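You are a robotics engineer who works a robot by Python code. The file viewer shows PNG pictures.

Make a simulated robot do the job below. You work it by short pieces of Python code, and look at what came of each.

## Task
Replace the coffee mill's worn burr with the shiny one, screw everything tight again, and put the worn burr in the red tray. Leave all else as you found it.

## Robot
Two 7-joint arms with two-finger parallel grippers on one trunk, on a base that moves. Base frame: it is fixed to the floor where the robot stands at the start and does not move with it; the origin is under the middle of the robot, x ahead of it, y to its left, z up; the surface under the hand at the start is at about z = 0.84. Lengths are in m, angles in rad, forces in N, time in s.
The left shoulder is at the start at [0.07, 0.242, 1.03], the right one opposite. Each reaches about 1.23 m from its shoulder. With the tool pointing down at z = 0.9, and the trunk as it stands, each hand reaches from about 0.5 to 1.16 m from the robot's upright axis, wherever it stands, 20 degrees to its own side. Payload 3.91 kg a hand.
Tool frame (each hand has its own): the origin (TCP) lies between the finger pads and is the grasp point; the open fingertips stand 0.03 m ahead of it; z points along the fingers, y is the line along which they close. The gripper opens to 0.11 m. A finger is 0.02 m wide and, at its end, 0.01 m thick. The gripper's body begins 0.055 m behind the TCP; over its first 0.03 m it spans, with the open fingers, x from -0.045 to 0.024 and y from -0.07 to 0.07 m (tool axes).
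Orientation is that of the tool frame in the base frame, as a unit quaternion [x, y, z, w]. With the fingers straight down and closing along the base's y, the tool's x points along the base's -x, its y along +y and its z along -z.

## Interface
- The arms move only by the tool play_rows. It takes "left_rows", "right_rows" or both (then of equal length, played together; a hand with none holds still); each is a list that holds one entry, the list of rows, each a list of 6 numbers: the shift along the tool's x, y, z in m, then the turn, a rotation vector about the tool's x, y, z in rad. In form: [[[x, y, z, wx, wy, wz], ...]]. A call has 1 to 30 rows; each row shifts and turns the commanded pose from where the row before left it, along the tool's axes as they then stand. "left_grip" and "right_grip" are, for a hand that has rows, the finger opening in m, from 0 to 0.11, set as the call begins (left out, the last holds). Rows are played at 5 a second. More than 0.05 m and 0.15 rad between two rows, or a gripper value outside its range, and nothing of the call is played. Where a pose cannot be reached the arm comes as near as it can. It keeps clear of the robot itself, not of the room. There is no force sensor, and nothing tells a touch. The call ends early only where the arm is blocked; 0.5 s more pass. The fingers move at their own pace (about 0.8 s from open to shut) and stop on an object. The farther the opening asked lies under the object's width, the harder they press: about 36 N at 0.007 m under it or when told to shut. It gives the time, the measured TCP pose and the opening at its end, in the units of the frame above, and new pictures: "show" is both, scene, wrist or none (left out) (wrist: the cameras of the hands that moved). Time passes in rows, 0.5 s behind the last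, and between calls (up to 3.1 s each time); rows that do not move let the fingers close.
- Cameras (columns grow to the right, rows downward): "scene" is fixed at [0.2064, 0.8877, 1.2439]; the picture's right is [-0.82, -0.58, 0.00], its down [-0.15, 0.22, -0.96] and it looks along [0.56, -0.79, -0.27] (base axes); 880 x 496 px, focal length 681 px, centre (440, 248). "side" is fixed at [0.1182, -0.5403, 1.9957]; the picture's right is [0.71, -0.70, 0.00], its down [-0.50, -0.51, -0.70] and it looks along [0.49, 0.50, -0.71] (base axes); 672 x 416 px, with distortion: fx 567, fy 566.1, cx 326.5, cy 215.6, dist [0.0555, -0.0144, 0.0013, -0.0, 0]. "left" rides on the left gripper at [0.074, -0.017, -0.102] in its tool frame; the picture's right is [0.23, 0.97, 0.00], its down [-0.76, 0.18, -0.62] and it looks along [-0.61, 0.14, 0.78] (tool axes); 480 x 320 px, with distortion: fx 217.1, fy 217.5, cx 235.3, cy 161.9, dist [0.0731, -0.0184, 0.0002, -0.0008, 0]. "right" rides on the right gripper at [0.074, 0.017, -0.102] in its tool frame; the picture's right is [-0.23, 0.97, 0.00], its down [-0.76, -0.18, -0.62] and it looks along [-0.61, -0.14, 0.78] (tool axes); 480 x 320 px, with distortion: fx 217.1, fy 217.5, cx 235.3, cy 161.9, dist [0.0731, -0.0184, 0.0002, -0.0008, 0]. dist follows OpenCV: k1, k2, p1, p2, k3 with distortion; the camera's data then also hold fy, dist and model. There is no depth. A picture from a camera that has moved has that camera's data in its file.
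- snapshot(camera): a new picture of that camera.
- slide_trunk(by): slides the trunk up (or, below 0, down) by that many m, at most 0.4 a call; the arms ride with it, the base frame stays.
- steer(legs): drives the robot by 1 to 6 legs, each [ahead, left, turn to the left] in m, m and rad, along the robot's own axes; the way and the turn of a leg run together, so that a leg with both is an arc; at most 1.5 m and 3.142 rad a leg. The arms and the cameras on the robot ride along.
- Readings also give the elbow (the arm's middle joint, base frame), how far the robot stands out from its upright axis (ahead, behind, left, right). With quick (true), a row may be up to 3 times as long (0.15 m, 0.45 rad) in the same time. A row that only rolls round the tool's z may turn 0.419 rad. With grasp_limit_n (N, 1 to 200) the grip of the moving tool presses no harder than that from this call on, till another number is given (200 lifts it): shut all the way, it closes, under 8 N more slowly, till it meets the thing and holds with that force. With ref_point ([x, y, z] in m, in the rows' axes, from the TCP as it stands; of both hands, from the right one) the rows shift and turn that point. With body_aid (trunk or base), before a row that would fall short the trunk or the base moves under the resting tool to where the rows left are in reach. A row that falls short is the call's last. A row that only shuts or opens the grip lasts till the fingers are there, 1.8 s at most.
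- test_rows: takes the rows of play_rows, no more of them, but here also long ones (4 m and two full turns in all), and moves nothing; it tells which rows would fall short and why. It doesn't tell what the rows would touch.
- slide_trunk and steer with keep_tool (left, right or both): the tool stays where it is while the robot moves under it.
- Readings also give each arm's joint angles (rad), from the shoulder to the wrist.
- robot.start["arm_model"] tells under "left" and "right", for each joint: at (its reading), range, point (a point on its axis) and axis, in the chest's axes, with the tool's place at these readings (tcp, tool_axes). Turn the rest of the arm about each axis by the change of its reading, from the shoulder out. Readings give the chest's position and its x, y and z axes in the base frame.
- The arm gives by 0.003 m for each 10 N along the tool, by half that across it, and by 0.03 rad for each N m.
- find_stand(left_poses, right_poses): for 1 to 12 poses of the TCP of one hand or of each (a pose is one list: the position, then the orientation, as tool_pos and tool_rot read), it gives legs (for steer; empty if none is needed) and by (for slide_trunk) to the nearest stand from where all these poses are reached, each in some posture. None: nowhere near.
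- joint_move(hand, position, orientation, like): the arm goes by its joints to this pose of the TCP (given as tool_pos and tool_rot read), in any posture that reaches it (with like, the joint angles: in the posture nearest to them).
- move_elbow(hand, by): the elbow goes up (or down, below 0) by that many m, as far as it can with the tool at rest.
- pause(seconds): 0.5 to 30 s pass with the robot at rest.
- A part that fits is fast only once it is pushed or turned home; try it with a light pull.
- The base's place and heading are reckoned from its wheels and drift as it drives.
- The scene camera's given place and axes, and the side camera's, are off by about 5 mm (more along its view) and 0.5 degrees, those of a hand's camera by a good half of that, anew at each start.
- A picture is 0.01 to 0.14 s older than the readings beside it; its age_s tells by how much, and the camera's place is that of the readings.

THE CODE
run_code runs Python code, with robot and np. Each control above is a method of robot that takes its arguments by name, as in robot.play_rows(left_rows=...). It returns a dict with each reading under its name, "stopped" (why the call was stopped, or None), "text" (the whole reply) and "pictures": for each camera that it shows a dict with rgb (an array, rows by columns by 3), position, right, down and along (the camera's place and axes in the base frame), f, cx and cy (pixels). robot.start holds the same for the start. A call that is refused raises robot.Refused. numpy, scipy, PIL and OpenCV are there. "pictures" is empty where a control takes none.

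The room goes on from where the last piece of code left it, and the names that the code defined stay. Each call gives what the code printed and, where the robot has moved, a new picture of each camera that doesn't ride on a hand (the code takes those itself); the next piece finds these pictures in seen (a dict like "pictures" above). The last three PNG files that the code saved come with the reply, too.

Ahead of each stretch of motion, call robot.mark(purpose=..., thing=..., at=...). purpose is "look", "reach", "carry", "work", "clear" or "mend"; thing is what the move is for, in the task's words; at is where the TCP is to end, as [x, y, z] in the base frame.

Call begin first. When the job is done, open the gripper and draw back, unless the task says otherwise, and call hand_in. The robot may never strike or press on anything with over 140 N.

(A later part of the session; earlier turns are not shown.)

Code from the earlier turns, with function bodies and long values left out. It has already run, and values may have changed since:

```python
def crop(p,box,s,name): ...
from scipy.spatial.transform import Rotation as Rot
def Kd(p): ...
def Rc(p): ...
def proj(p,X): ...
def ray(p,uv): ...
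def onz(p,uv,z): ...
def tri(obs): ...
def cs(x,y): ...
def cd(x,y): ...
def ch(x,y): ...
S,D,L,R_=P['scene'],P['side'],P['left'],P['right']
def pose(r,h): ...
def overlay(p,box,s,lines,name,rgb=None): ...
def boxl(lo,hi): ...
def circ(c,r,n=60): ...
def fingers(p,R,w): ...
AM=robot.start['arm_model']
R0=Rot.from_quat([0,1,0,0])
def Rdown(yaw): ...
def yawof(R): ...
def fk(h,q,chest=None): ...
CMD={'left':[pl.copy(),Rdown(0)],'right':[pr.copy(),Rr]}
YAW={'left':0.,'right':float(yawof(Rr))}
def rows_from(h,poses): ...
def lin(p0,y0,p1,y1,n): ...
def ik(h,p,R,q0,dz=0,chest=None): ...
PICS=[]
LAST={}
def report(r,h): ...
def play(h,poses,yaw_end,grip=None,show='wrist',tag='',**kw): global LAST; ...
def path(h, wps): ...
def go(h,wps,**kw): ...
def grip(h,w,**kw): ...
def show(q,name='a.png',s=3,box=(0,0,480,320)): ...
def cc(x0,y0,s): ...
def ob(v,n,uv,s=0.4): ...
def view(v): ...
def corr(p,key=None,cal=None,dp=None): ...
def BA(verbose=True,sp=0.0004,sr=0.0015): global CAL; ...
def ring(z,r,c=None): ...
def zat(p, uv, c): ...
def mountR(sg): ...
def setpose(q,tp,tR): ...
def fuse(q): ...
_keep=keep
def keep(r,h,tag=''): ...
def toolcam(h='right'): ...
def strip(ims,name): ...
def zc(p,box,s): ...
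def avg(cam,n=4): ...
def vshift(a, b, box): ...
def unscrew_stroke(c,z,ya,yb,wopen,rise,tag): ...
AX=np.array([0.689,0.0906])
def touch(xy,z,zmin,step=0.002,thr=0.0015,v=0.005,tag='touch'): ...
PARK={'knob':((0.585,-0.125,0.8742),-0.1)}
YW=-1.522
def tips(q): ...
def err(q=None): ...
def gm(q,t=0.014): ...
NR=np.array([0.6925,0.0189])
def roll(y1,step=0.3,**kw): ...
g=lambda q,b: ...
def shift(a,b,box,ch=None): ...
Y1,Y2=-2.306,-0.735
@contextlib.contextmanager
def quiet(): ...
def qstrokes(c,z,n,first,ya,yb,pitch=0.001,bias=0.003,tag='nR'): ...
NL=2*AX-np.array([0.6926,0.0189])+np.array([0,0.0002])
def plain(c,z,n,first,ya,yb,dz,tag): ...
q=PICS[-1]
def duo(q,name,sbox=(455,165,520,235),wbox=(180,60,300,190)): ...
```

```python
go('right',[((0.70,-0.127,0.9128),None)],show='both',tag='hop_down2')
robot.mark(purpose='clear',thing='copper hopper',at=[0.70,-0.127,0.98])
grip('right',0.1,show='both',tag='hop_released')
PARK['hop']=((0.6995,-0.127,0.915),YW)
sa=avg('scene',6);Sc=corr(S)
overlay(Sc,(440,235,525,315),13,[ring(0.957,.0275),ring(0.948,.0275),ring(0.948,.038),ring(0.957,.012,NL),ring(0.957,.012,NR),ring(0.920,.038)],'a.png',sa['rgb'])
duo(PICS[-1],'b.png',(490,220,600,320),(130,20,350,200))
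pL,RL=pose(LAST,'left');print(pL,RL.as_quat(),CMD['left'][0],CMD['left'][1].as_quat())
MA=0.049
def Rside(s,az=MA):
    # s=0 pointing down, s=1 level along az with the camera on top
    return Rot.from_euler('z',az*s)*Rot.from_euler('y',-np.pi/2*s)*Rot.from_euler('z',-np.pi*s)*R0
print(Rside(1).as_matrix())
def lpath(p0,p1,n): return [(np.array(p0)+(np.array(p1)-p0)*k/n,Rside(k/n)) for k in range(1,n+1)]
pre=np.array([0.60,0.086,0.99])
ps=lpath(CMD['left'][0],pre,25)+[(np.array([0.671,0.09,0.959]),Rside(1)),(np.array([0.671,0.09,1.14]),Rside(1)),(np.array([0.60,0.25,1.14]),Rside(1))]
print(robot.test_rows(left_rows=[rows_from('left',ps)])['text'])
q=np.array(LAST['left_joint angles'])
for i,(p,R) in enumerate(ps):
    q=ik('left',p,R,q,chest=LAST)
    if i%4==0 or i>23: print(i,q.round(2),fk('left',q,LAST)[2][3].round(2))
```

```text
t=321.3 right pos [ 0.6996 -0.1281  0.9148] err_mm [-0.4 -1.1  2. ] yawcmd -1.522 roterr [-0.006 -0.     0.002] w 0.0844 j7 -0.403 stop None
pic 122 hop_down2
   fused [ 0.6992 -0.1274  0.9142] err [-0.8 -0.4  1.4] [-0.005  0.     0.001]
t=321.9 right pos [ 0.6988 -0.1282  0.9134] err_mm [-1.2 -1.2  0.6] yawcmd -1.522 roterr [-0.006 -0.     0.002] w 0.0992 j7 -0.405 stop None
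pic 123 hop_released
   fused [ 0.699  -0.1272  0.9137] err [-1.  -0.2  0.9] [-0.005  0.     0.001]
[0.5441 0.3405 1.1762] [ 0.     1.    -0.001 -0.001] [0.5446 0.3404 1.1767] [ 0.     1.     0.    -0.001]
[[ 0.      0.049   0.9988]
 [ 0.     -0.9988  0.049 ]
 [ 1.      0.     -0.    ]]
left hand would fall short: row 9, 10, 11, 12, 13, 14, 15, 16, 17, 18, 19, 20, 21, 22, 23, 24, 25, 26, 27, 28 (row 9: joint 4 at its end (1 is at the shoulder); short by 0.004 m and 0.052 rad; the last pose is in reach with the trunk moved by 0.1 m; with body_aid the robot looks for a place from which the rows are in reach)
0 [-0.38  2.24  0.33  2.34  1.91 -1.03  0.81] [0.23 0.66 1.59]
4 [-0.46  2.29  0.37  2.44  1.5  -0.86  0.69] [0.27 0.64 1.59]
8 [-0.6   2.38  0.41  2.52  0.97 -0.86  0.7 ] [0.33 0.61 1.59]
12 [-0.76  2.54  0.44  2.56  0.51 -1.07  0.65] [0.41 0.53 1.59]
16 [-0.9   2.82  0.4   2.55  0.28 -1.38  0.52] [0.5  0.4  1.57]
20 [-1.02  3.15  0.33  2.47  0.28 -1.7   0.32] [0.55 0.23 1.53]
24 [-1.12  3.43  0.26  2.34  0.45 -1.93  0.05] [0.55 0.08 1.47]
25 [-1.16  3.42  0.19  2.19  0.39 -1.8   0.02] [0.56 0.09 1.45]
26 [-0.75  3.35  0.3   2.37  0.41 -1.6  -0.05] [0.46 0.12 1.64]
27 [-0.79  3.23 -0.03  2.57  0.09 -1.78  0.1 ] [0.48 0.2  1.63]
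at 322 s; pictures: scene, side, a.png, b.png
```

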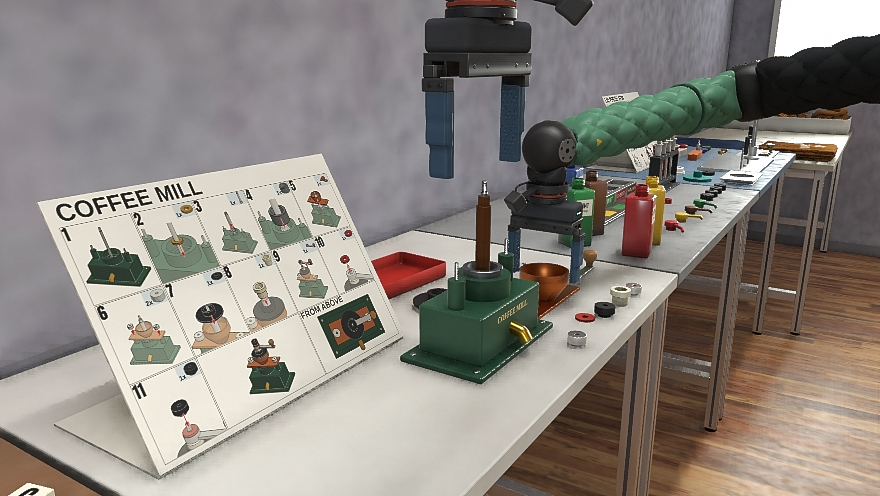

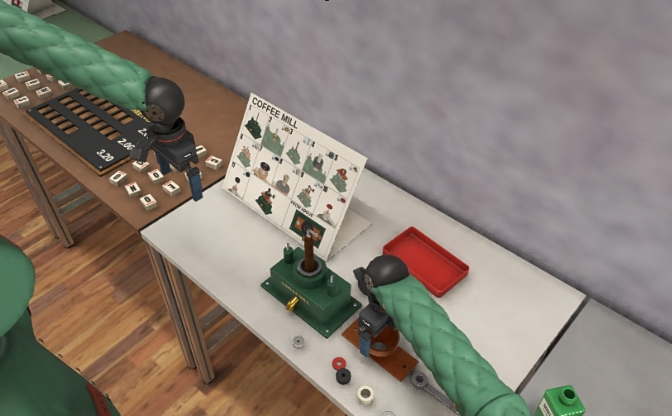

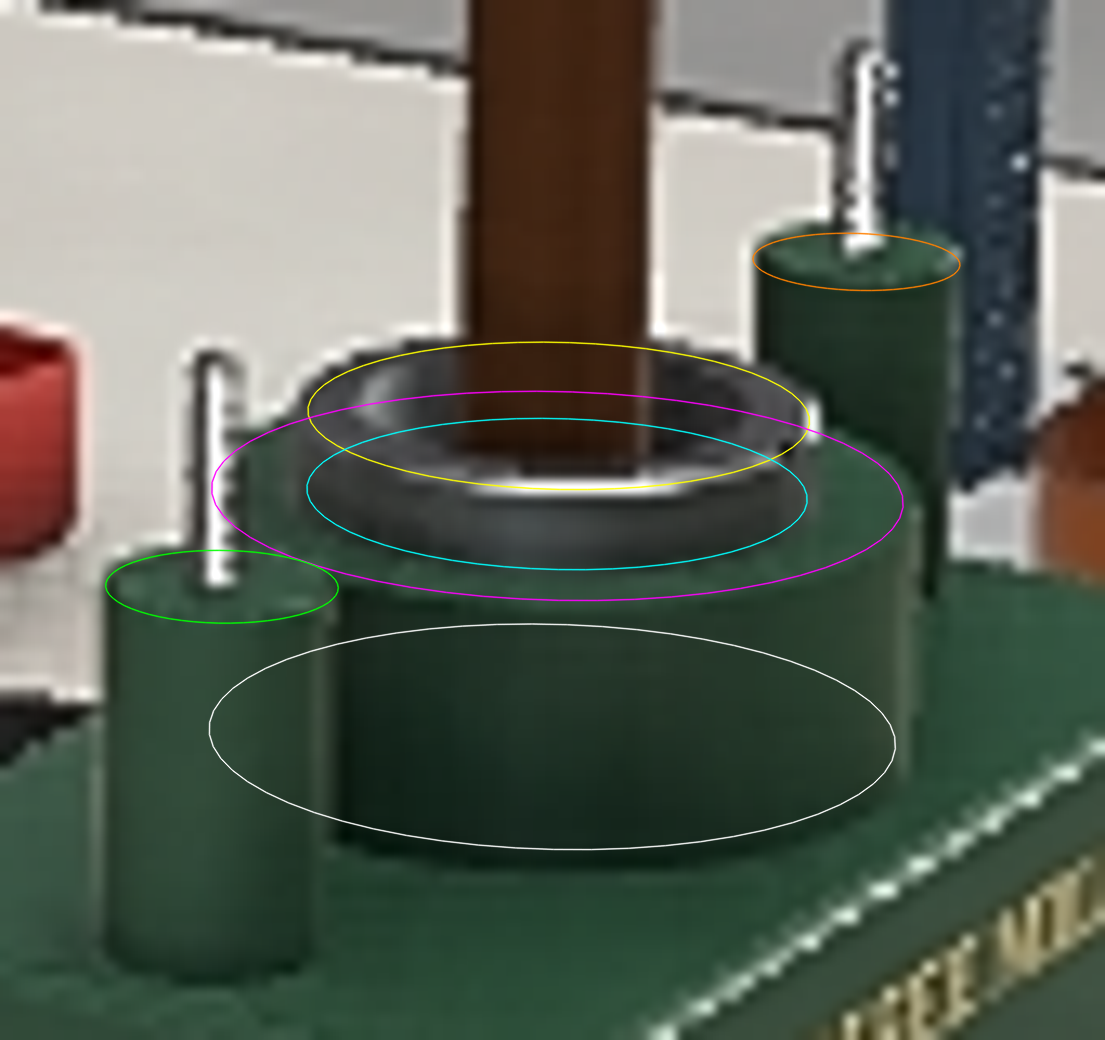

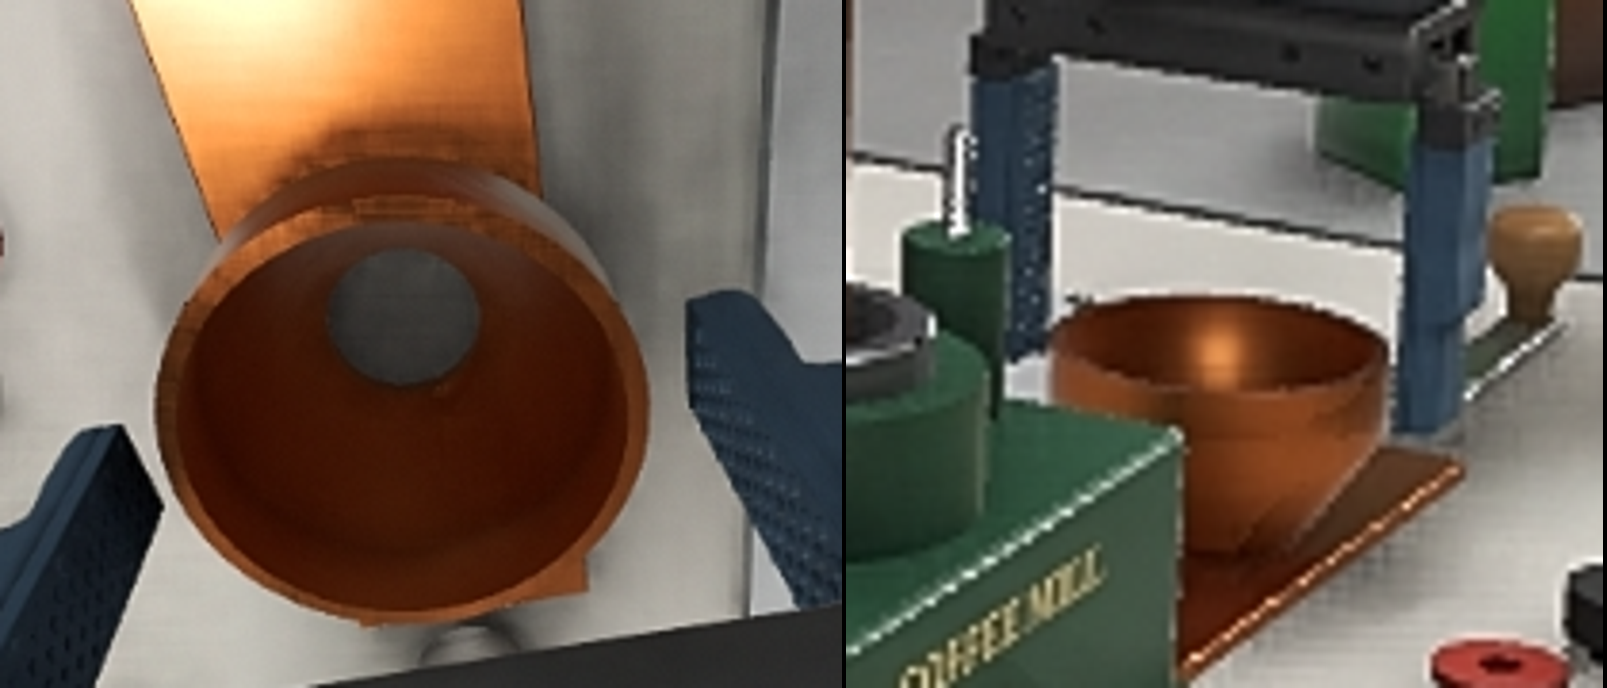

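```python
AL=np.radians(50)
def Rt(yaw,a): return Rdown(yaw)*Rot.from_euler('y',a)
RR=Rt(1.62,AL);print(RR.as_matrix())
u=np.array([np.sin(0.049),-np.cos(0.049),0])
corner=np.r_[AX,0.9492]+0.0015*u
GR=corner+RR.apply([0.01,0,-0.03]);print('grasp',GR)
CMD['left']=[(pL+np.array([0.5444,0.3404,1.1762]))/2,Rdown(0)]
PRE=GR+RR.apply([0,0,-0.05])
def seg(p0,R0_,p1,R1_,n):
    d=(R0_.inv()*R1_).as_rotvec()
    return [(np.array(p0)+(np.array(p1)-np.array(p0))*k/n,R0_*Rot.from_rotvec(d*k/n)) for k in range(1,n+1)]
p0=CMD['left'][0];mid=np.array([0.66,0.24,1.10])
def bez(P,s):
    P=[np.array(x,float) for x in P]
    while len(P)>1:P=[a+(b-a)*s for a,b in zip(P,P[1:])]
    return P[0]
n=15
psL=[(bez([p0,(0.62,0.30,1.16),PRE+RR.apply([0,0,-0.09]),PRE],k/n),Rt(1.62*min(1,k/(n-2)),AL*min(1,k/(n-2)))) for k in range(1,n+1)]
HOLD=np.array([0.67,0.27,1.15])
ps=psL+[(GR,RR),(GR+[0,0,0.18],RR),(HOLD,RR)]
print(robot.test_rows(left_rows=[rows_from('left',ps)])['text'])
print(np.abs(np.array(rows_from('left',psL))).max(0),np.linalg.norm(np.array(rows_from('left',psL))[:,3:],axis=1).max())
q=np.array(LAST['left_joint angles'])
for i,(p,R) in enumerate(ps):
    q=ik('left',p,R,q,chest=LAST)
    if i%4==0 or i>13: print(i,p,q.round(2),fk('left',q,LAST)[2][3].round(2))
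```

```text
[[ 0.0316 -0.9988  0.0377]
 [-0.642  -0.0492 -0.7651]
 [ 0.766  -0.     -0.6428]]
grasp [0.6883 0.1056 0.9761]
left hand would fall short: row 16 (row 16: joint 1, 5 at its end (1 is at the shoulder); short by 0.026 m and 0.017 rad; another posture of the arm reaches the last pose; with body_aid the robot looks for a place from which the rows are in reach)
[0.015  0.0177 0.0195 0.0927 0.067  0.1246] 0.14152503531432942
0 [0.5592 0.3318 1.172 ] [-0.42  2.29  0.34  2.26  2.07 -1.08  0.94] [0.26 0.64 1.6 ]
4 [0.614  0.2868 1.1383] [-0.64  2.39  0.42  2.06  2.41 -1.06  1.21] [0.34 0.6  1.58]
8 [0.6567 0.2312 1.0877] [-0.83  2.38  0.5   1.97  2.69 -0.87  1.44] [0.39 0.6  1.53]
12 [0.682  0.1723 1.0331] [-1.04  2.3   0.62  2.02  2.92 -0.44  1.57] [0.41 0.63 1.44]
14 [0.6864 0.1439 1.0083] [-1.11  2.35  0.66  2.    2.93 -0.39  1.55] [0.44 0.61 1.43]
15 [0.6883 0.1056 0.9761] [-1.2   2.41  0.7   1.98  2.94 -0.32  1.54] [0.47 0.59 1.4 ]
16 [0.6883 0.1056 1.1561] [-0.86  2.41  0.65  2.04  3.   -0.47  1.72] [0.41 0.59 1.53]
17 [0.67 0.27 1.15] [-0.71  2.16  0.46  2.03  2.88 -0.69  1.64] [0.3  0.68 1.49]
at 322 s; pictures: scene, side
```

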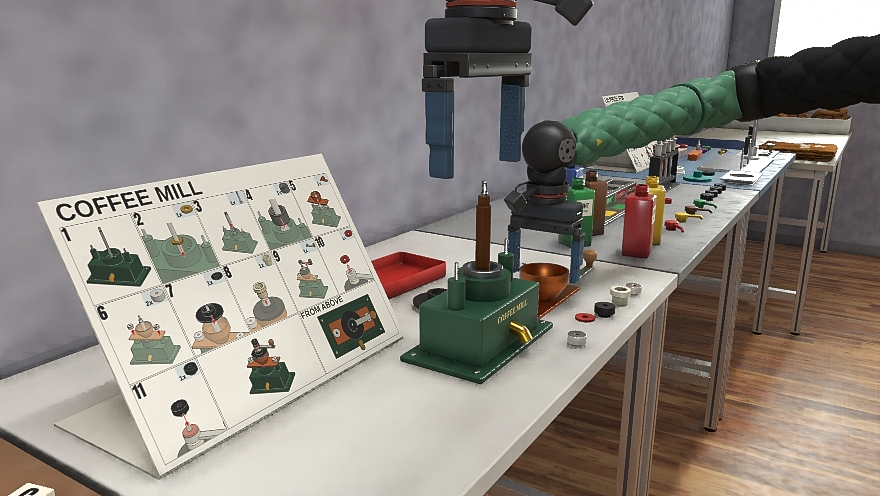

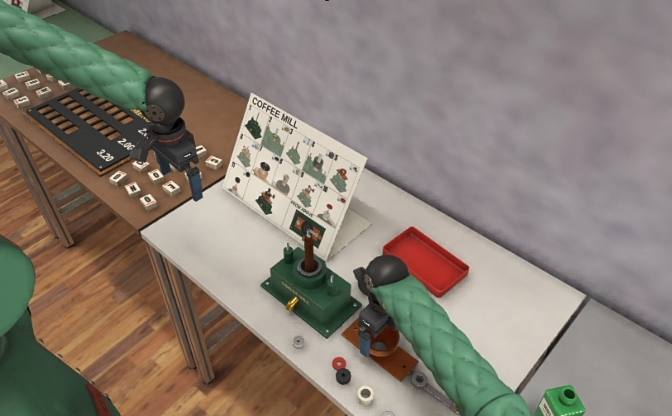

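```python
def jac(h,q,chest):
    a,b,_=fk(h,q,chest);J=[]
    for i in range(7):
        a2,b2,_=fk(h,q+1e-5*np.eye(7)[i],chest);J.append(np.r_[a2-a,(b2*b.inv()).as_rotvec()*.3]/1e-5)
    return np.array(J).T
def family(h,p,R,q0,n=26,st=0.06):
    q=ik(h,p,R,q0,chest=LAST);out=[]
    for k in range(n):
        N=np.linalg.svd(jac(h,q,LAST))[2][-1]
        if fk(h,q+1e-3*N,LAST)[2][3][2]>fk(h,q,LAST)[2][3][2]:N=-N
        rg=np.array(AM[h]['range']);m=np.minimum(q-rg[:,0],rg[:,1]-q)
        out.append((q.copy(),fk(h,q,LAST)[2][3],m.min(),m.argmin()+1))
        q=ik(h,p,R,q+st*N*2,chest=LAST)
    return out
q0=np.array(LAST['left_joint angles'])
for nm,p,R,qq in [('now',p0,Rdown(0),q0),('grasp',GR,RR,[-1.2,2.41,0.7,1.98,2.94,-0.32,1.54]),('lift',GR+[0,0,.18],RR,[-0.86,2.41,0.65,2.04,3.,-0.47,1.72]),('hold',HOLD,RR,[-0.71,2.16,0.46,2.03,2.88,-0.69,1.64])]:
    print(nm)
    for o in family('left',p,R,qq)[::3]: print('  ',o[0].round(2),o[1].round(2),round(o[2],2),o[3])
```

```text
now
   [-0.36  2.24  0.32  2.31  1.98 -1.08  0.87] [0.23 0.66 1.59] 0.2 4
   [-0.49  2.08  0.52  2.31  1.89 -1.25  0.94] [0.23 0.71 1.51] 0.2 4
   [-0.68  1.97  0.76  2.31  1.83 -1.39  0.98] [0.24 0.73 1.45] 0.2 4
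   [-0.89  1.91  1.01  2.31  1.79 -1.5   1.01] [0.25 0.74 1.39] 0.2 4
   [-1.12  1.87  1.27  2.31  1.76 -1.58  1.02] [0.25 0.75 1.35] 0.03 1
   [-1.35  1.86  1.53  2.31  1.73 -1.65  1.04] [0.26 0.75 1.32] -0.2 1
   [-1.59  1.87  1.79  2.31  1.71 -1.73  1.05] [0.27 0.75 1.28] -0.44 1
   [-1.82  1.9   2.06  2.31  1.68 -1.81  1.06] [0.27 0.74 1.25] -0.67 1
   [-2.04  1.95  2.31  2.31  1.65 -1.91  1.07] [0.29 0.73 1.2 ] -0.89 1
grasp
   [-1.2   2.41  0.7   1.98  2.94 -0.32  1.54] [0.47 0.59 1.41] -0.08 5
   [-1.26  2.36  0.8   1.98  2.69 -0.35  1.76] [0.46 0.61 1.38] -0.11 1
   [-1.35  2.3   0.92  1.98  2.45 -0.39  1.97] [0.45 0.63 1.34] -0.2 1
   [-1.48  2.25  1.09  1.98  2.23 -0.47  2.14] [0.44 0.64 1.3 ] -0.33 1
   [-1.64  2.21  1.3   1.98  2.05 -0.57  2.27] [0.42 0.65 1.24] -0.49 1
   [-1.83  2.19  1.53  1.98  1.92 -0.68  2.35] [0.41 0.66 1.19] -0.68 1
   [-2.03  2.2   1.78  1.98  1.8  -0.8   2.4 ] [0.39 0.66 1.13] -0.87 1
   [-2.22  2.25  2.03  1.98  1.7  -0.93  2.44] [0.37 0.64 1.07] -1.07 1
   [-2.4   2.32  2.27  1.98  1.61 -1.08  2.45] [0.35 0.62 1.01] -1.25 1
lift
   [-0.86  2.41  0.65  2.04  3.   -0.47  1.72] [0.41 0.59 1.53] -0.14 5
   [-0.94  2.34  0.77  2.04  2.76 -0.49  1.93] [0.41 0.61 1.49] 0.1 5
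   [-1.06  2.27  0.93  2.04  2.54 -0.54  2.12] [0.41 0.64 1.44] 0.1 1
   [-1.2   2.22  1.11  2.04  2.34 -0.62  2.28] [0.41 0.65 1.39] -0.05 1
   [-1.38  2.18  1.33  2.04  2.18 -0.71  2.4 ] [0.41 0.67 1.34] -0.23 1
   [-1.57  2.17  1.57  2.04  2.05 -0.81  2.49] [0.41 0.67 1.28] -0.42 1
   [-1.77  2.18  1.82  2.04  1.94 -0.92  2.56] [0.41 0.67 1.22] -0.62 1
   [-1.97  2.22  2.06  2.04  1.84 -1.05  2.61] [0.41 0.65 1.16] -0.82 1
   [-2.15  2.31  2.3   2.04  1.75 -1.2   2.64] [0.41 0.63 1.09] -1.0 1
hold
   [-0.71  2.16  0.46  2.03  2.88 -0.69  1.64] [0.3  0.68 1.49] -0.02 5
   [-0.83  2.06  0.64  2.03  2.68 -0.73  1.82] [0.3  0.71 1.44] 0.18 5
   [-0.99  1.98  0.86  2.03  2.52 -0.79  1.95] [0.29 0.73 1.39] 0.16 1
   [-1.19  1.93  1.1   2.03  2.4  -0.85  2.05] [0.29 0.74 1.35] -0.04 1
   [-1.4   1.91  1.36  2.03  2.31 -0.91  2.13] [0.28 0.74 1.31] -0.25 1
   [-1.62  1.9   1.62  2.03  2.23 -0.97  2.19] [0.28 0.74 1.27] -0.47 1
   [-1.84  1.91  1.88  2.03  2.15 -1.04  2.25] [0.28 0.74 1.23] -0.69 1
   [-2.06  1.95  2.14  2.03  2.08 -1.11  2.3 ] [0.29 0.73 1.19] -0.91 1
   [-2.26  2.02  2.39  2.03  2.   -1.21  2.35] [0.29 0.72 1.14] -1.1 1
at 322 s; pictures: none, as the robot has not moved
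```

```python
TILT={'right':0.}
def path(h,wps):
    p=CMD[h][0].copy();y=YAW[h];a=TILT[h];out=[]
    for w in wps:
        p2=p if w[0] is None else np.array(w[0],float); y2=y if w[1] is None else w[1]
        v=w[2] if len(w)>2 and w[2] else 0.035; a2=w[3] if len(w)>3 else a
        d=np.linalg.norm(p2-p);ang=np.hypot(y2-y,a2-a);pure=d<1e-9 and a==0 and a2==0
        n=max(1,int(np.ceil(d/v-1e-6)),int(np.ceil(ang/(0.40 if pure else 0.143)-1e-6)))
        out+=[(p+(p2-p)*k/n,Rt(y+(y2-y)*k/n,a+(a2-a)*k/n)) for k in range(1,n+1)];p,y,a=p2,y2,a2
    return out,y,a
def go(h,wps,**kw):
    ps,y,a=path(h,wps);TILT[h]=a;return play(h,ps,y,**kw)
def keep(r,h,tag=''):
    q=_keep(r,h,tag)
    if q is not None:
        fuse(q);q['Rcmd']=CMD[h][1];print('   fused',q['tp'],'err',np.round((q['tp']-q['cmd'][0])*1e3,1),np.round((q['tR']*CMD[h][1].inv()).as_rotvec(),3))
    return q
RR=Rt(YW,AL);u=np.array([-np.sin(0.049),np.cos(0.049),0])
GR=np.r_[AX,0.9492]+0.0015*u+RR.apply([0.01,0,-0.03]);PRE=GR+RR.apply([0,0,-0.03]);print(GR,PRE)
w=[((0.70,-0.127,0.955),None,0.02),((0.70,-0.10,1.02),None,None,0.25),((0.693,-0.01,1.045),None,None,AL),(PRE,None,0.015)]
RP=np.array([0.575,0.20,0.89])
ps,_,_=path('right',w+[(GR,None,1),(GR+[0,0,.18],None,1),((0.6,0.12,1.15),None,1),(RP,None,1)])
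print(robot.test_rows(right_rows=[rows_from('right',ps)])['text'])
```

```text
[0.6897 0.0756 0.9761] [0.6909 0.0526 0.9954]
every row is in reach
at 322 s; pictures: scene, side
```

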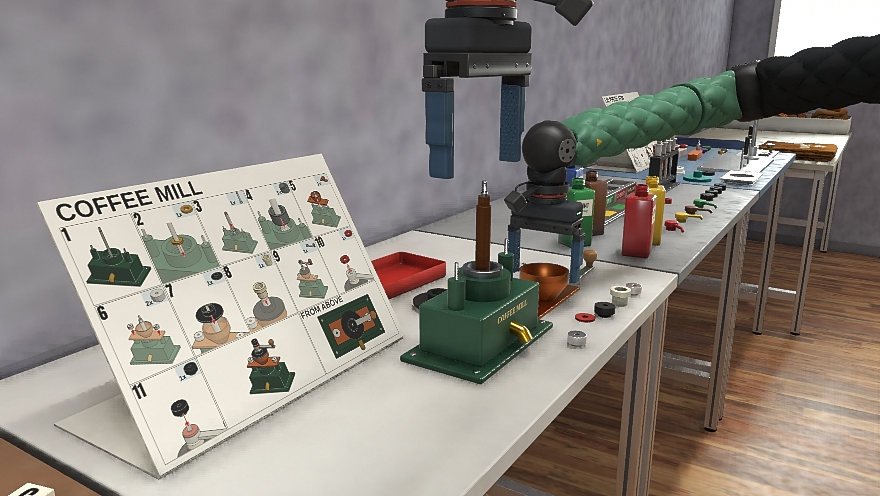

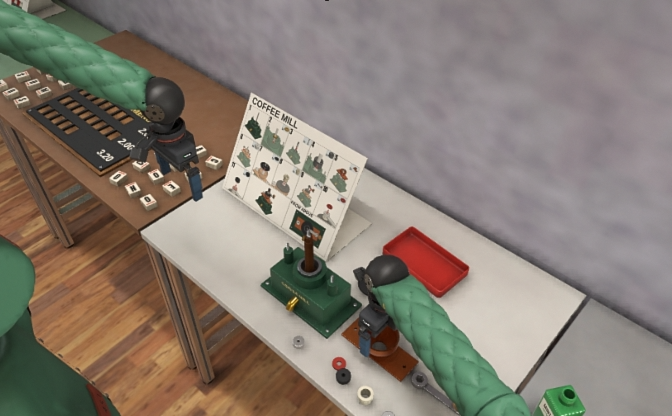

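```python
robot.mark(purpose='reach',thing='dark ring burr',at=list(map(float,GR)))
go('right',w,show='both',tag='ring_pre')
q=PICS[-1]
overlay(corr(q),(140,0,340,200),5,[ring(0.9575,.0285),ring(0.9478,.0395),ring(1.081,.003),ring(0.981,.003,NR),ring(0.981,.003,NL)]+tips(q),'a.png')
crop(avg('scene'),(440,150,600,310),7,'b.png')
```

```text
t=326.4 right pos [0.6912 0.0534 0.9942] err_mm [ 0.3  0.8 -1.2] yawcmd -1.522 roterr [-0.002 -0.001  0.001] w 0.0992 j7 -0.559 stop None
pic 124 ring_pre
   fused [0.691  0.0526 0.9944] err [ 0.1  0.  -1.1] [-0.002 -0.001  0.   ]
at 326 s; pictures: scene, side, a.png, b.png
```

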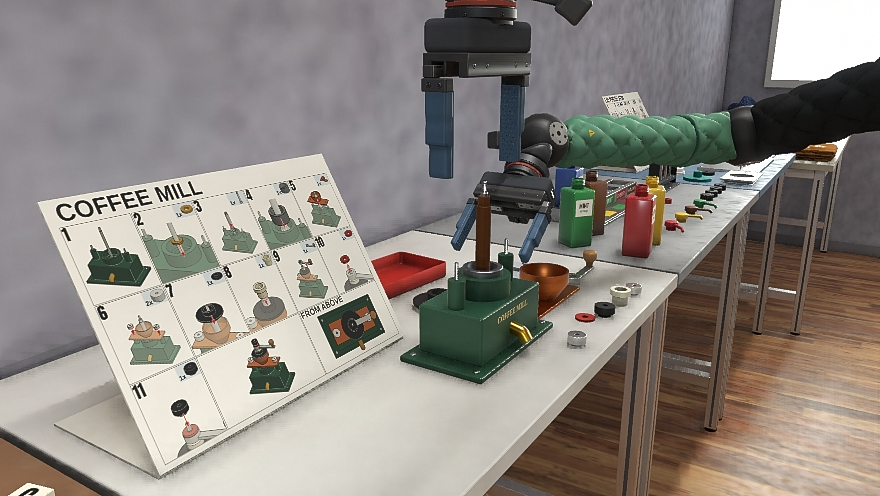

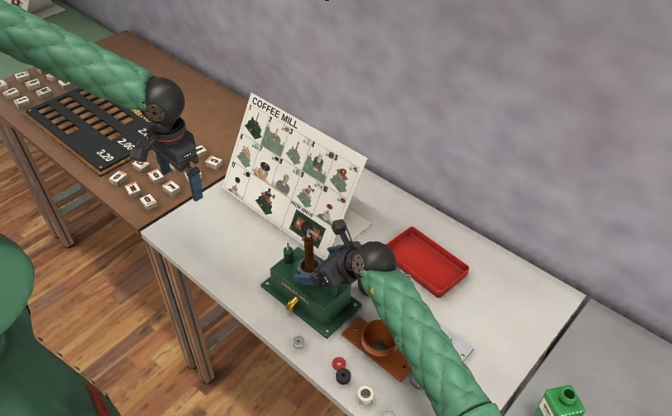

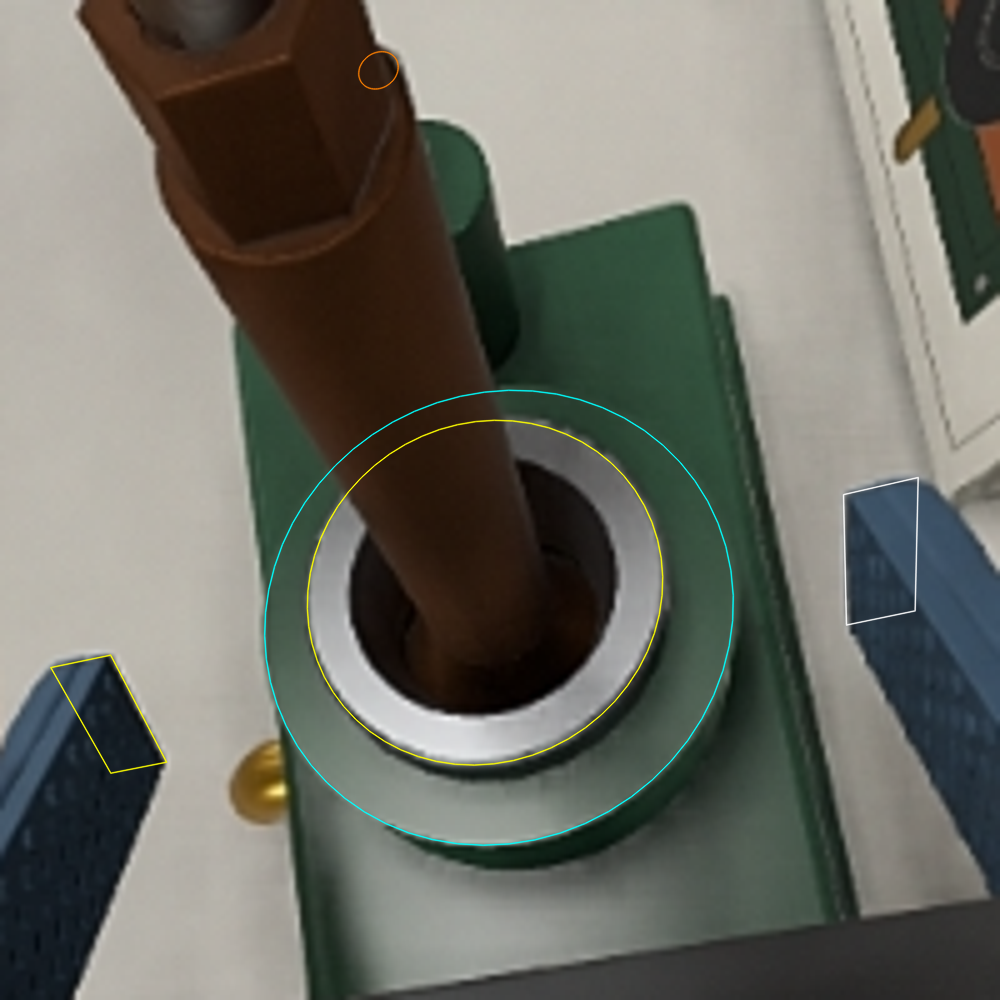

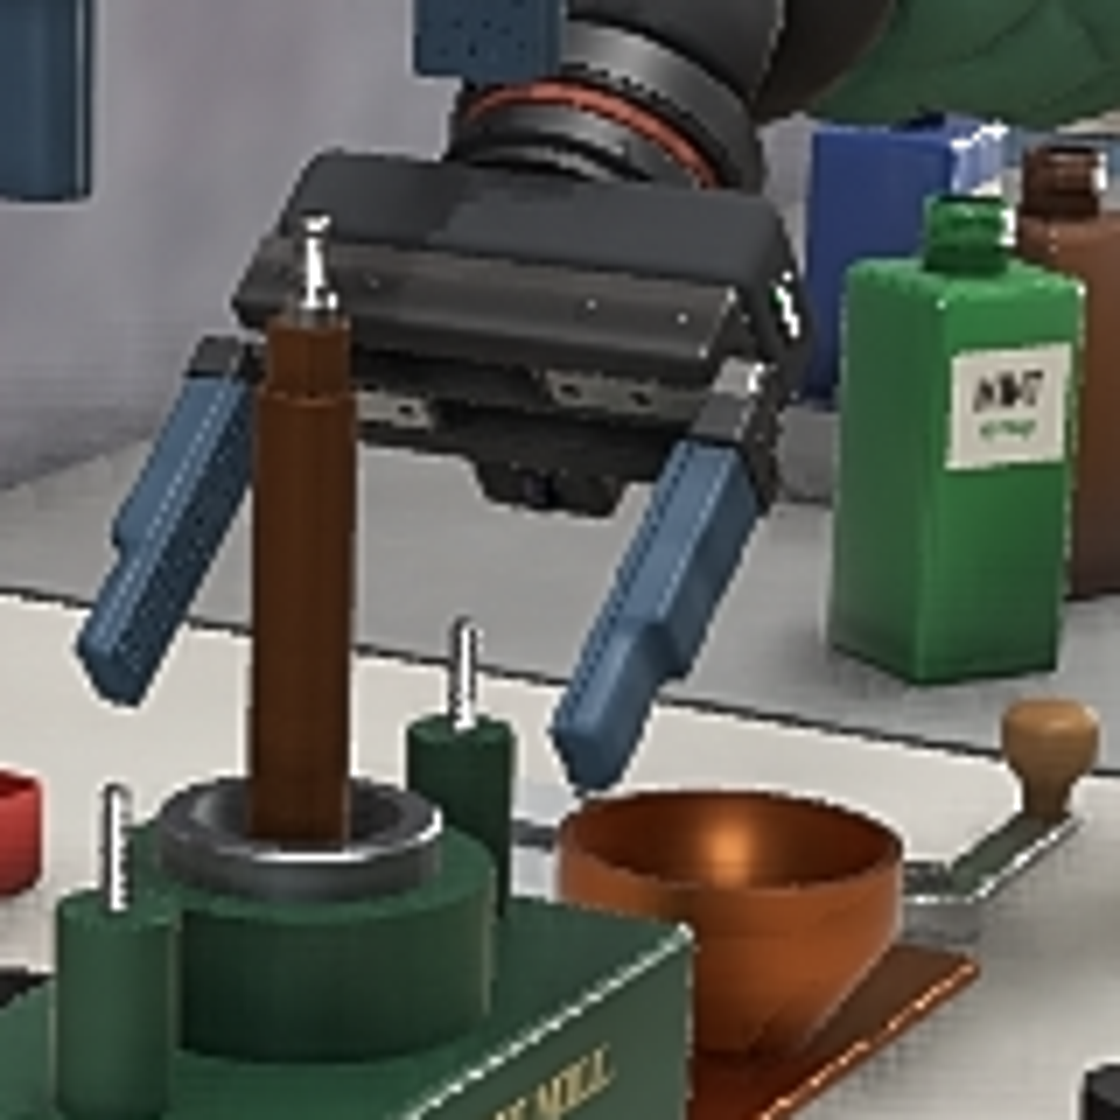

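```python
qa=dict(PICS[-1]);qa['rgb']=avg('right',10)['rgb']
def gam(rgb,g=0.45): return (255*(rgb/255.)**g).astype(np.uint8)
overlay(corr(qa),(195,75,280,160),12,[],'a.png',gam(qa['rgb']))
c=cc(140,0,5)
v=[onz(corr(qa),c(*p),1.0605) for p in [(80,10),(162,98),(291,57)]]
for x in v: d=x[:2]-AX;print(x,np.hypot(*d),np.degrees(np.arctan2(d[1],d[0])))
d=v[2]-v[1];print('flat dir',np.degrees(np.arctan2(d[1],d[0])),np.linalg.norm(d))
v=[onz(corr(qa),c(*p),1.0465) for p in [(238,245),(352,213)]];d=v[1]-v[0];print('flat dir',np.degrees(np.arctan2(d[1],d[0])),np.linalg.norm(d),v)
q=PICS[120];NB=np.array([0.8082,-0.1043])
overlay(corr(q),(320,0,480,130),7,[ring(0.846,.020,NB),ring(0.87,.0105,NB),ring(0.91,.0105,NB)],'b.png')
```

```text
[0.6806 0.0905 1.0605] 0.008396531544544117 -179.15120956555035
[0.6858 0.0827 1.0605] 0.008546456593591717 -111.94269025022591
[0.6945 0.0834 1.0605] 0.009088892163973022 -52.70604460458265
flat dir 4.5787024351720875 0.008728487680129531
flat dir 3.616266541677114 0.009198476896871846 [array([0.6851, 0.0833, 1.0465]), array([0.6943, 0.0839, 1.0465])]
at 326 s; pictures: a.png, b.png
```

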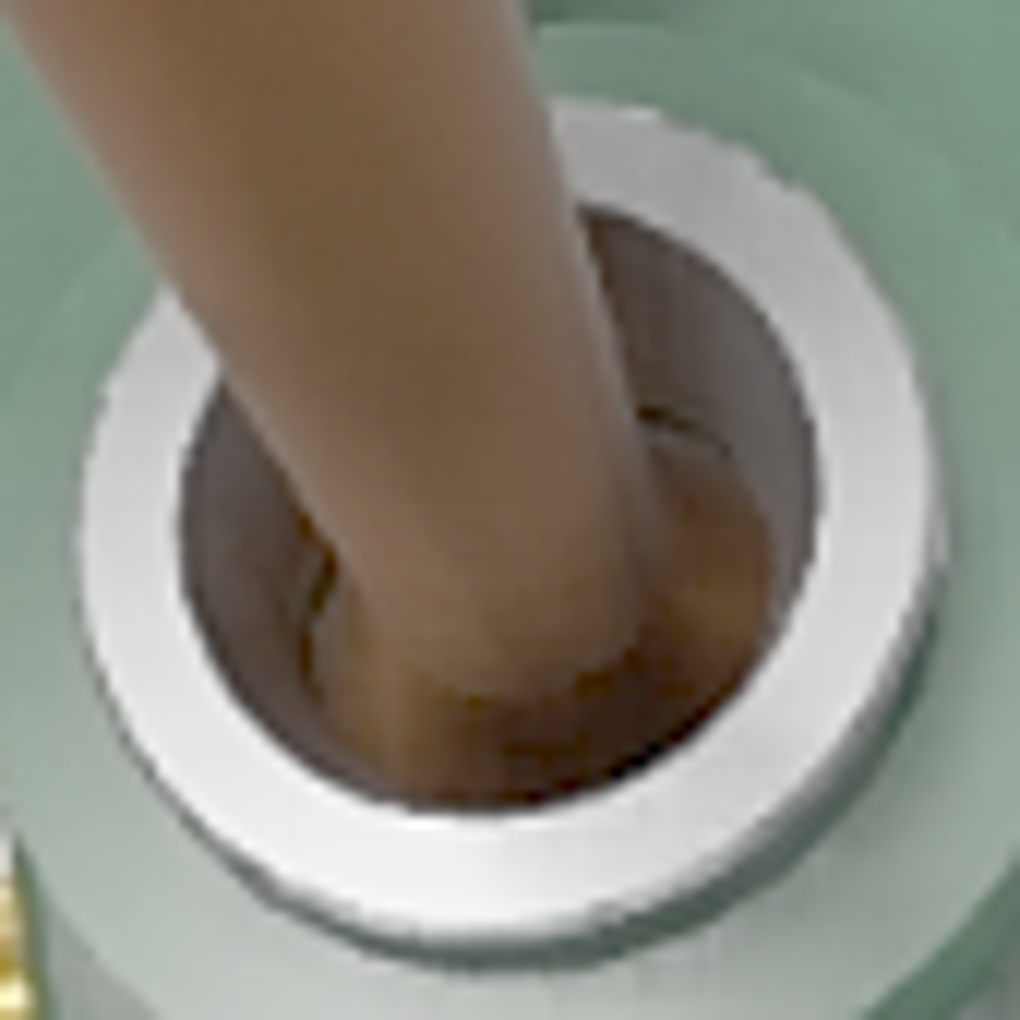

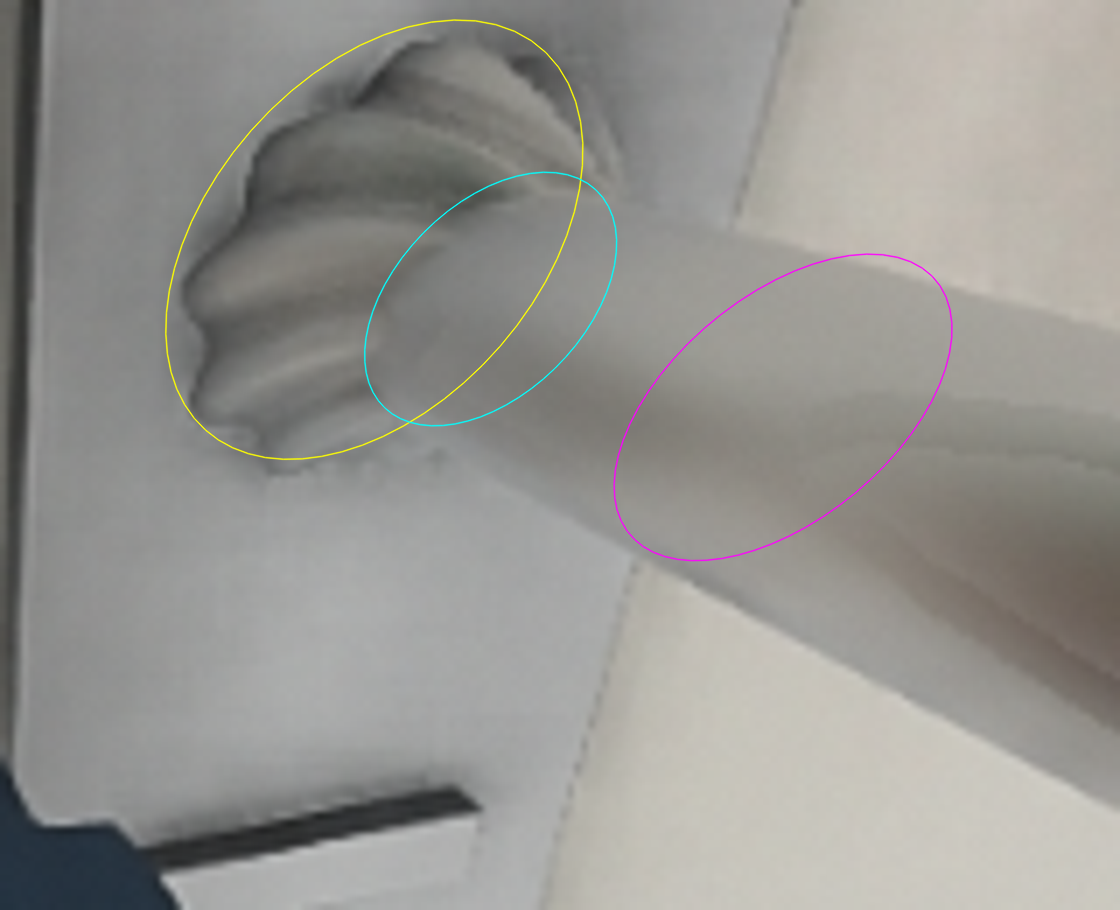

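```python
cq=corr(qa);c=cc(195,75,12)
top=[(182,530),(480,812),(820,500),(590,205),(215,385),(270,735),(740,700),(770,330)]
X=np.array([onz(cq,c(*p),0.9575) for p in top])
def cfit(X):
    A=np.c_[2*X[:,:2],np.ones(len(X))];s=np.linalg.lstsq(A,(X[:,:2]**2).sum(1),rcond=None)[0];return s[:2],np.sqrt(s[2]+s[0]**2+s[1]**2)
print(cfit(X))
bot=[(640,412),(690,422),(730,450),(772,560),(765,620),(330,545),(305,620),(305,670),(340,735)]
for z in (0.94,0.935,0.93,0.925,0.92):
    X=np.array([onz(cq,c(*p),z) for p in bot]);print(z,cfit(X),np.round(np.linalg.norm(X[:,:2]-cfit(X)[0],axis=1)*1e3,1))
overlay(cq,(195,75,280,160),12,[ring(0.9575,.0213),ring(0.935,.0213),ring(0.922,.0213),ring(0.922,.0195),ring(0.946,.0103)],'a.png',gam(qa['rgb']))
crop(PICS[3],(50,160,130,235),12,'b.png')
```

```text
(array([0.6892, 0.0914]), np.float64(0.02133184577611816))
0.94 (array([0.6892, 0.0903]), np.float64(0.0171115715910035)) [16.3 17.5 17.9 17.2 16.6 16.5 17.3 17.6 17. ]
0.935 (array([0.6886, 0.0923]), np.float64(0.017591985460514197)) [16.8 18.  18.4 17.7 17.  17.  17.8 18.1 17.5]
0.93 (array([0.688 , 0.0942]), np.float64(0.01807239933002194)) [17.2 18.5 18.9 18.2 17.5 17.5 18.3 18.6 17.9]
0.925 (array([0.6874, 0.0961]), np.float64(0.018552813199519895)) [17.7 19.  19.4 18.6 17.9 17.9 18.8 19.1 18.4]
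0.92 (array([0.6868, 0.098 ]), np.float64(0.019033227069030132)) [18.2 19.4 19.9 19.1 18.4 18.4 19.2 19.6 18.9]
at 326 s; pictures: a.png, b.png
```

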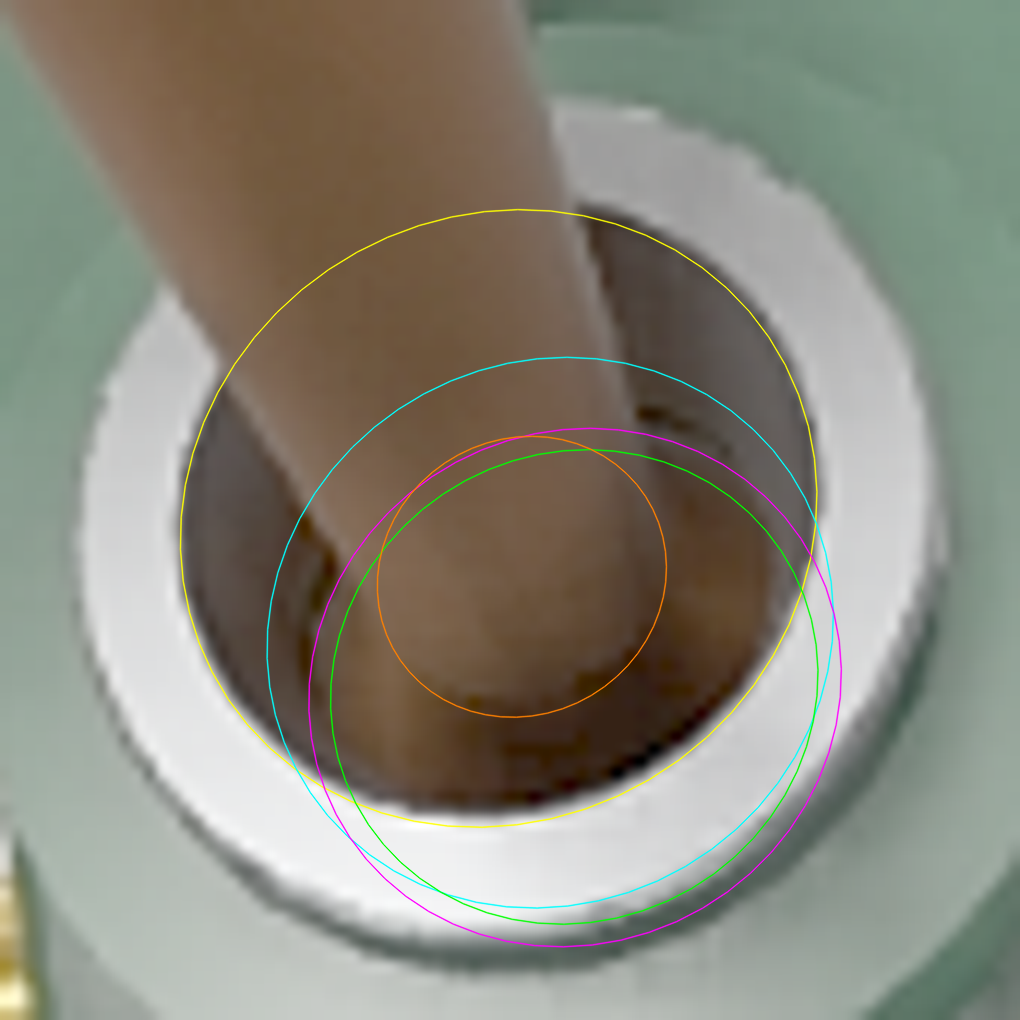

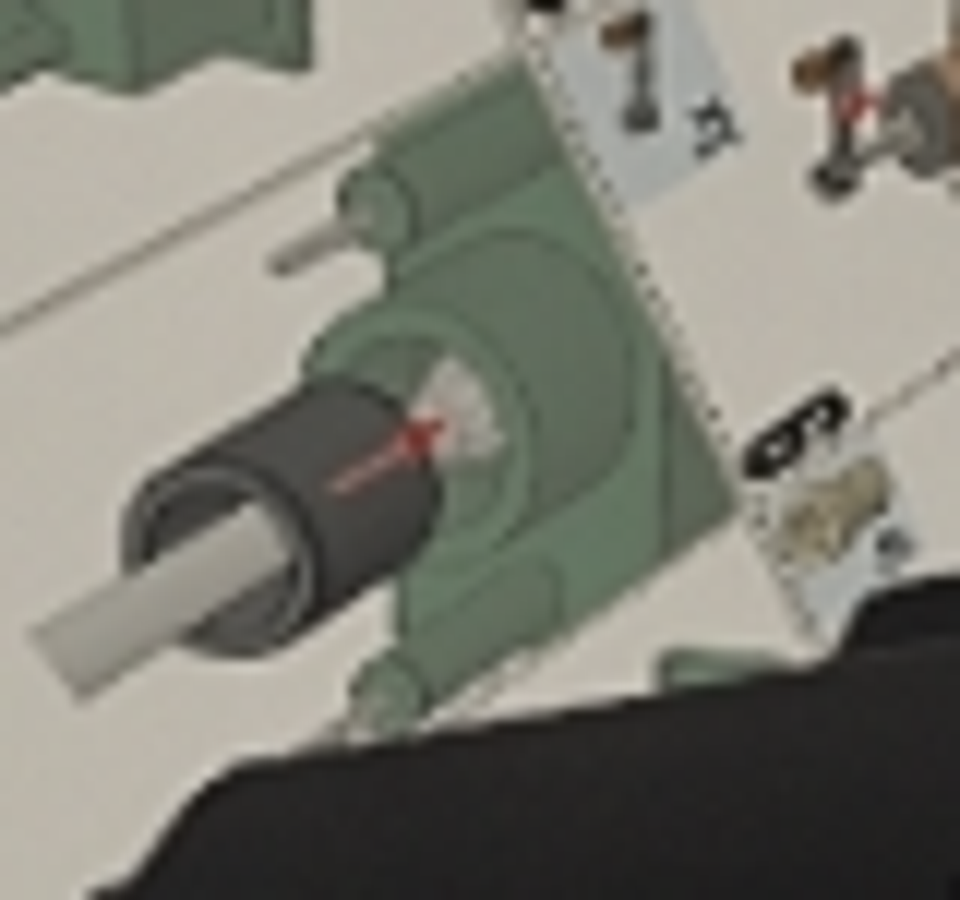

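```python
go('right',[(GR+[0,0,0.0008],None,0.007)],grip=0.069,show='both',tag='ring_pre2')
q=PICS[-1]
overlay(corr(q),(140,40,340,200),6,[ring(0.9575,.0285),ring(0.9478,.0395)]+tips(q),'a.png')
overlay(corr(S),(450,225,540,305),12,[ring(0.9575,.0285),ring(0.9478,.0395)]+tips(q),'b.png',avg('scene')['rgb'])
print(q['tp']+q['tR'].apply([-0.01,0,0.03]))
```

```text
t=327.7 right pos [0.69   0.0739 0.977 ] err_mm [ 0.3 -1.7  0.1] yawcmd -1.522 roterr [-0.005  0.001  0.003] w 0.0687 j7 -0.545 stop None
pic 125 ring_pre2
   fused [0.6898 0.0741 0.9775] err [ 0.  -1.5  0.6] [-0.004  0.001  0.003]
[0.6889 0.0905 0.9505]
at 328 s; pictures: scene, side, a.png, b.png
```

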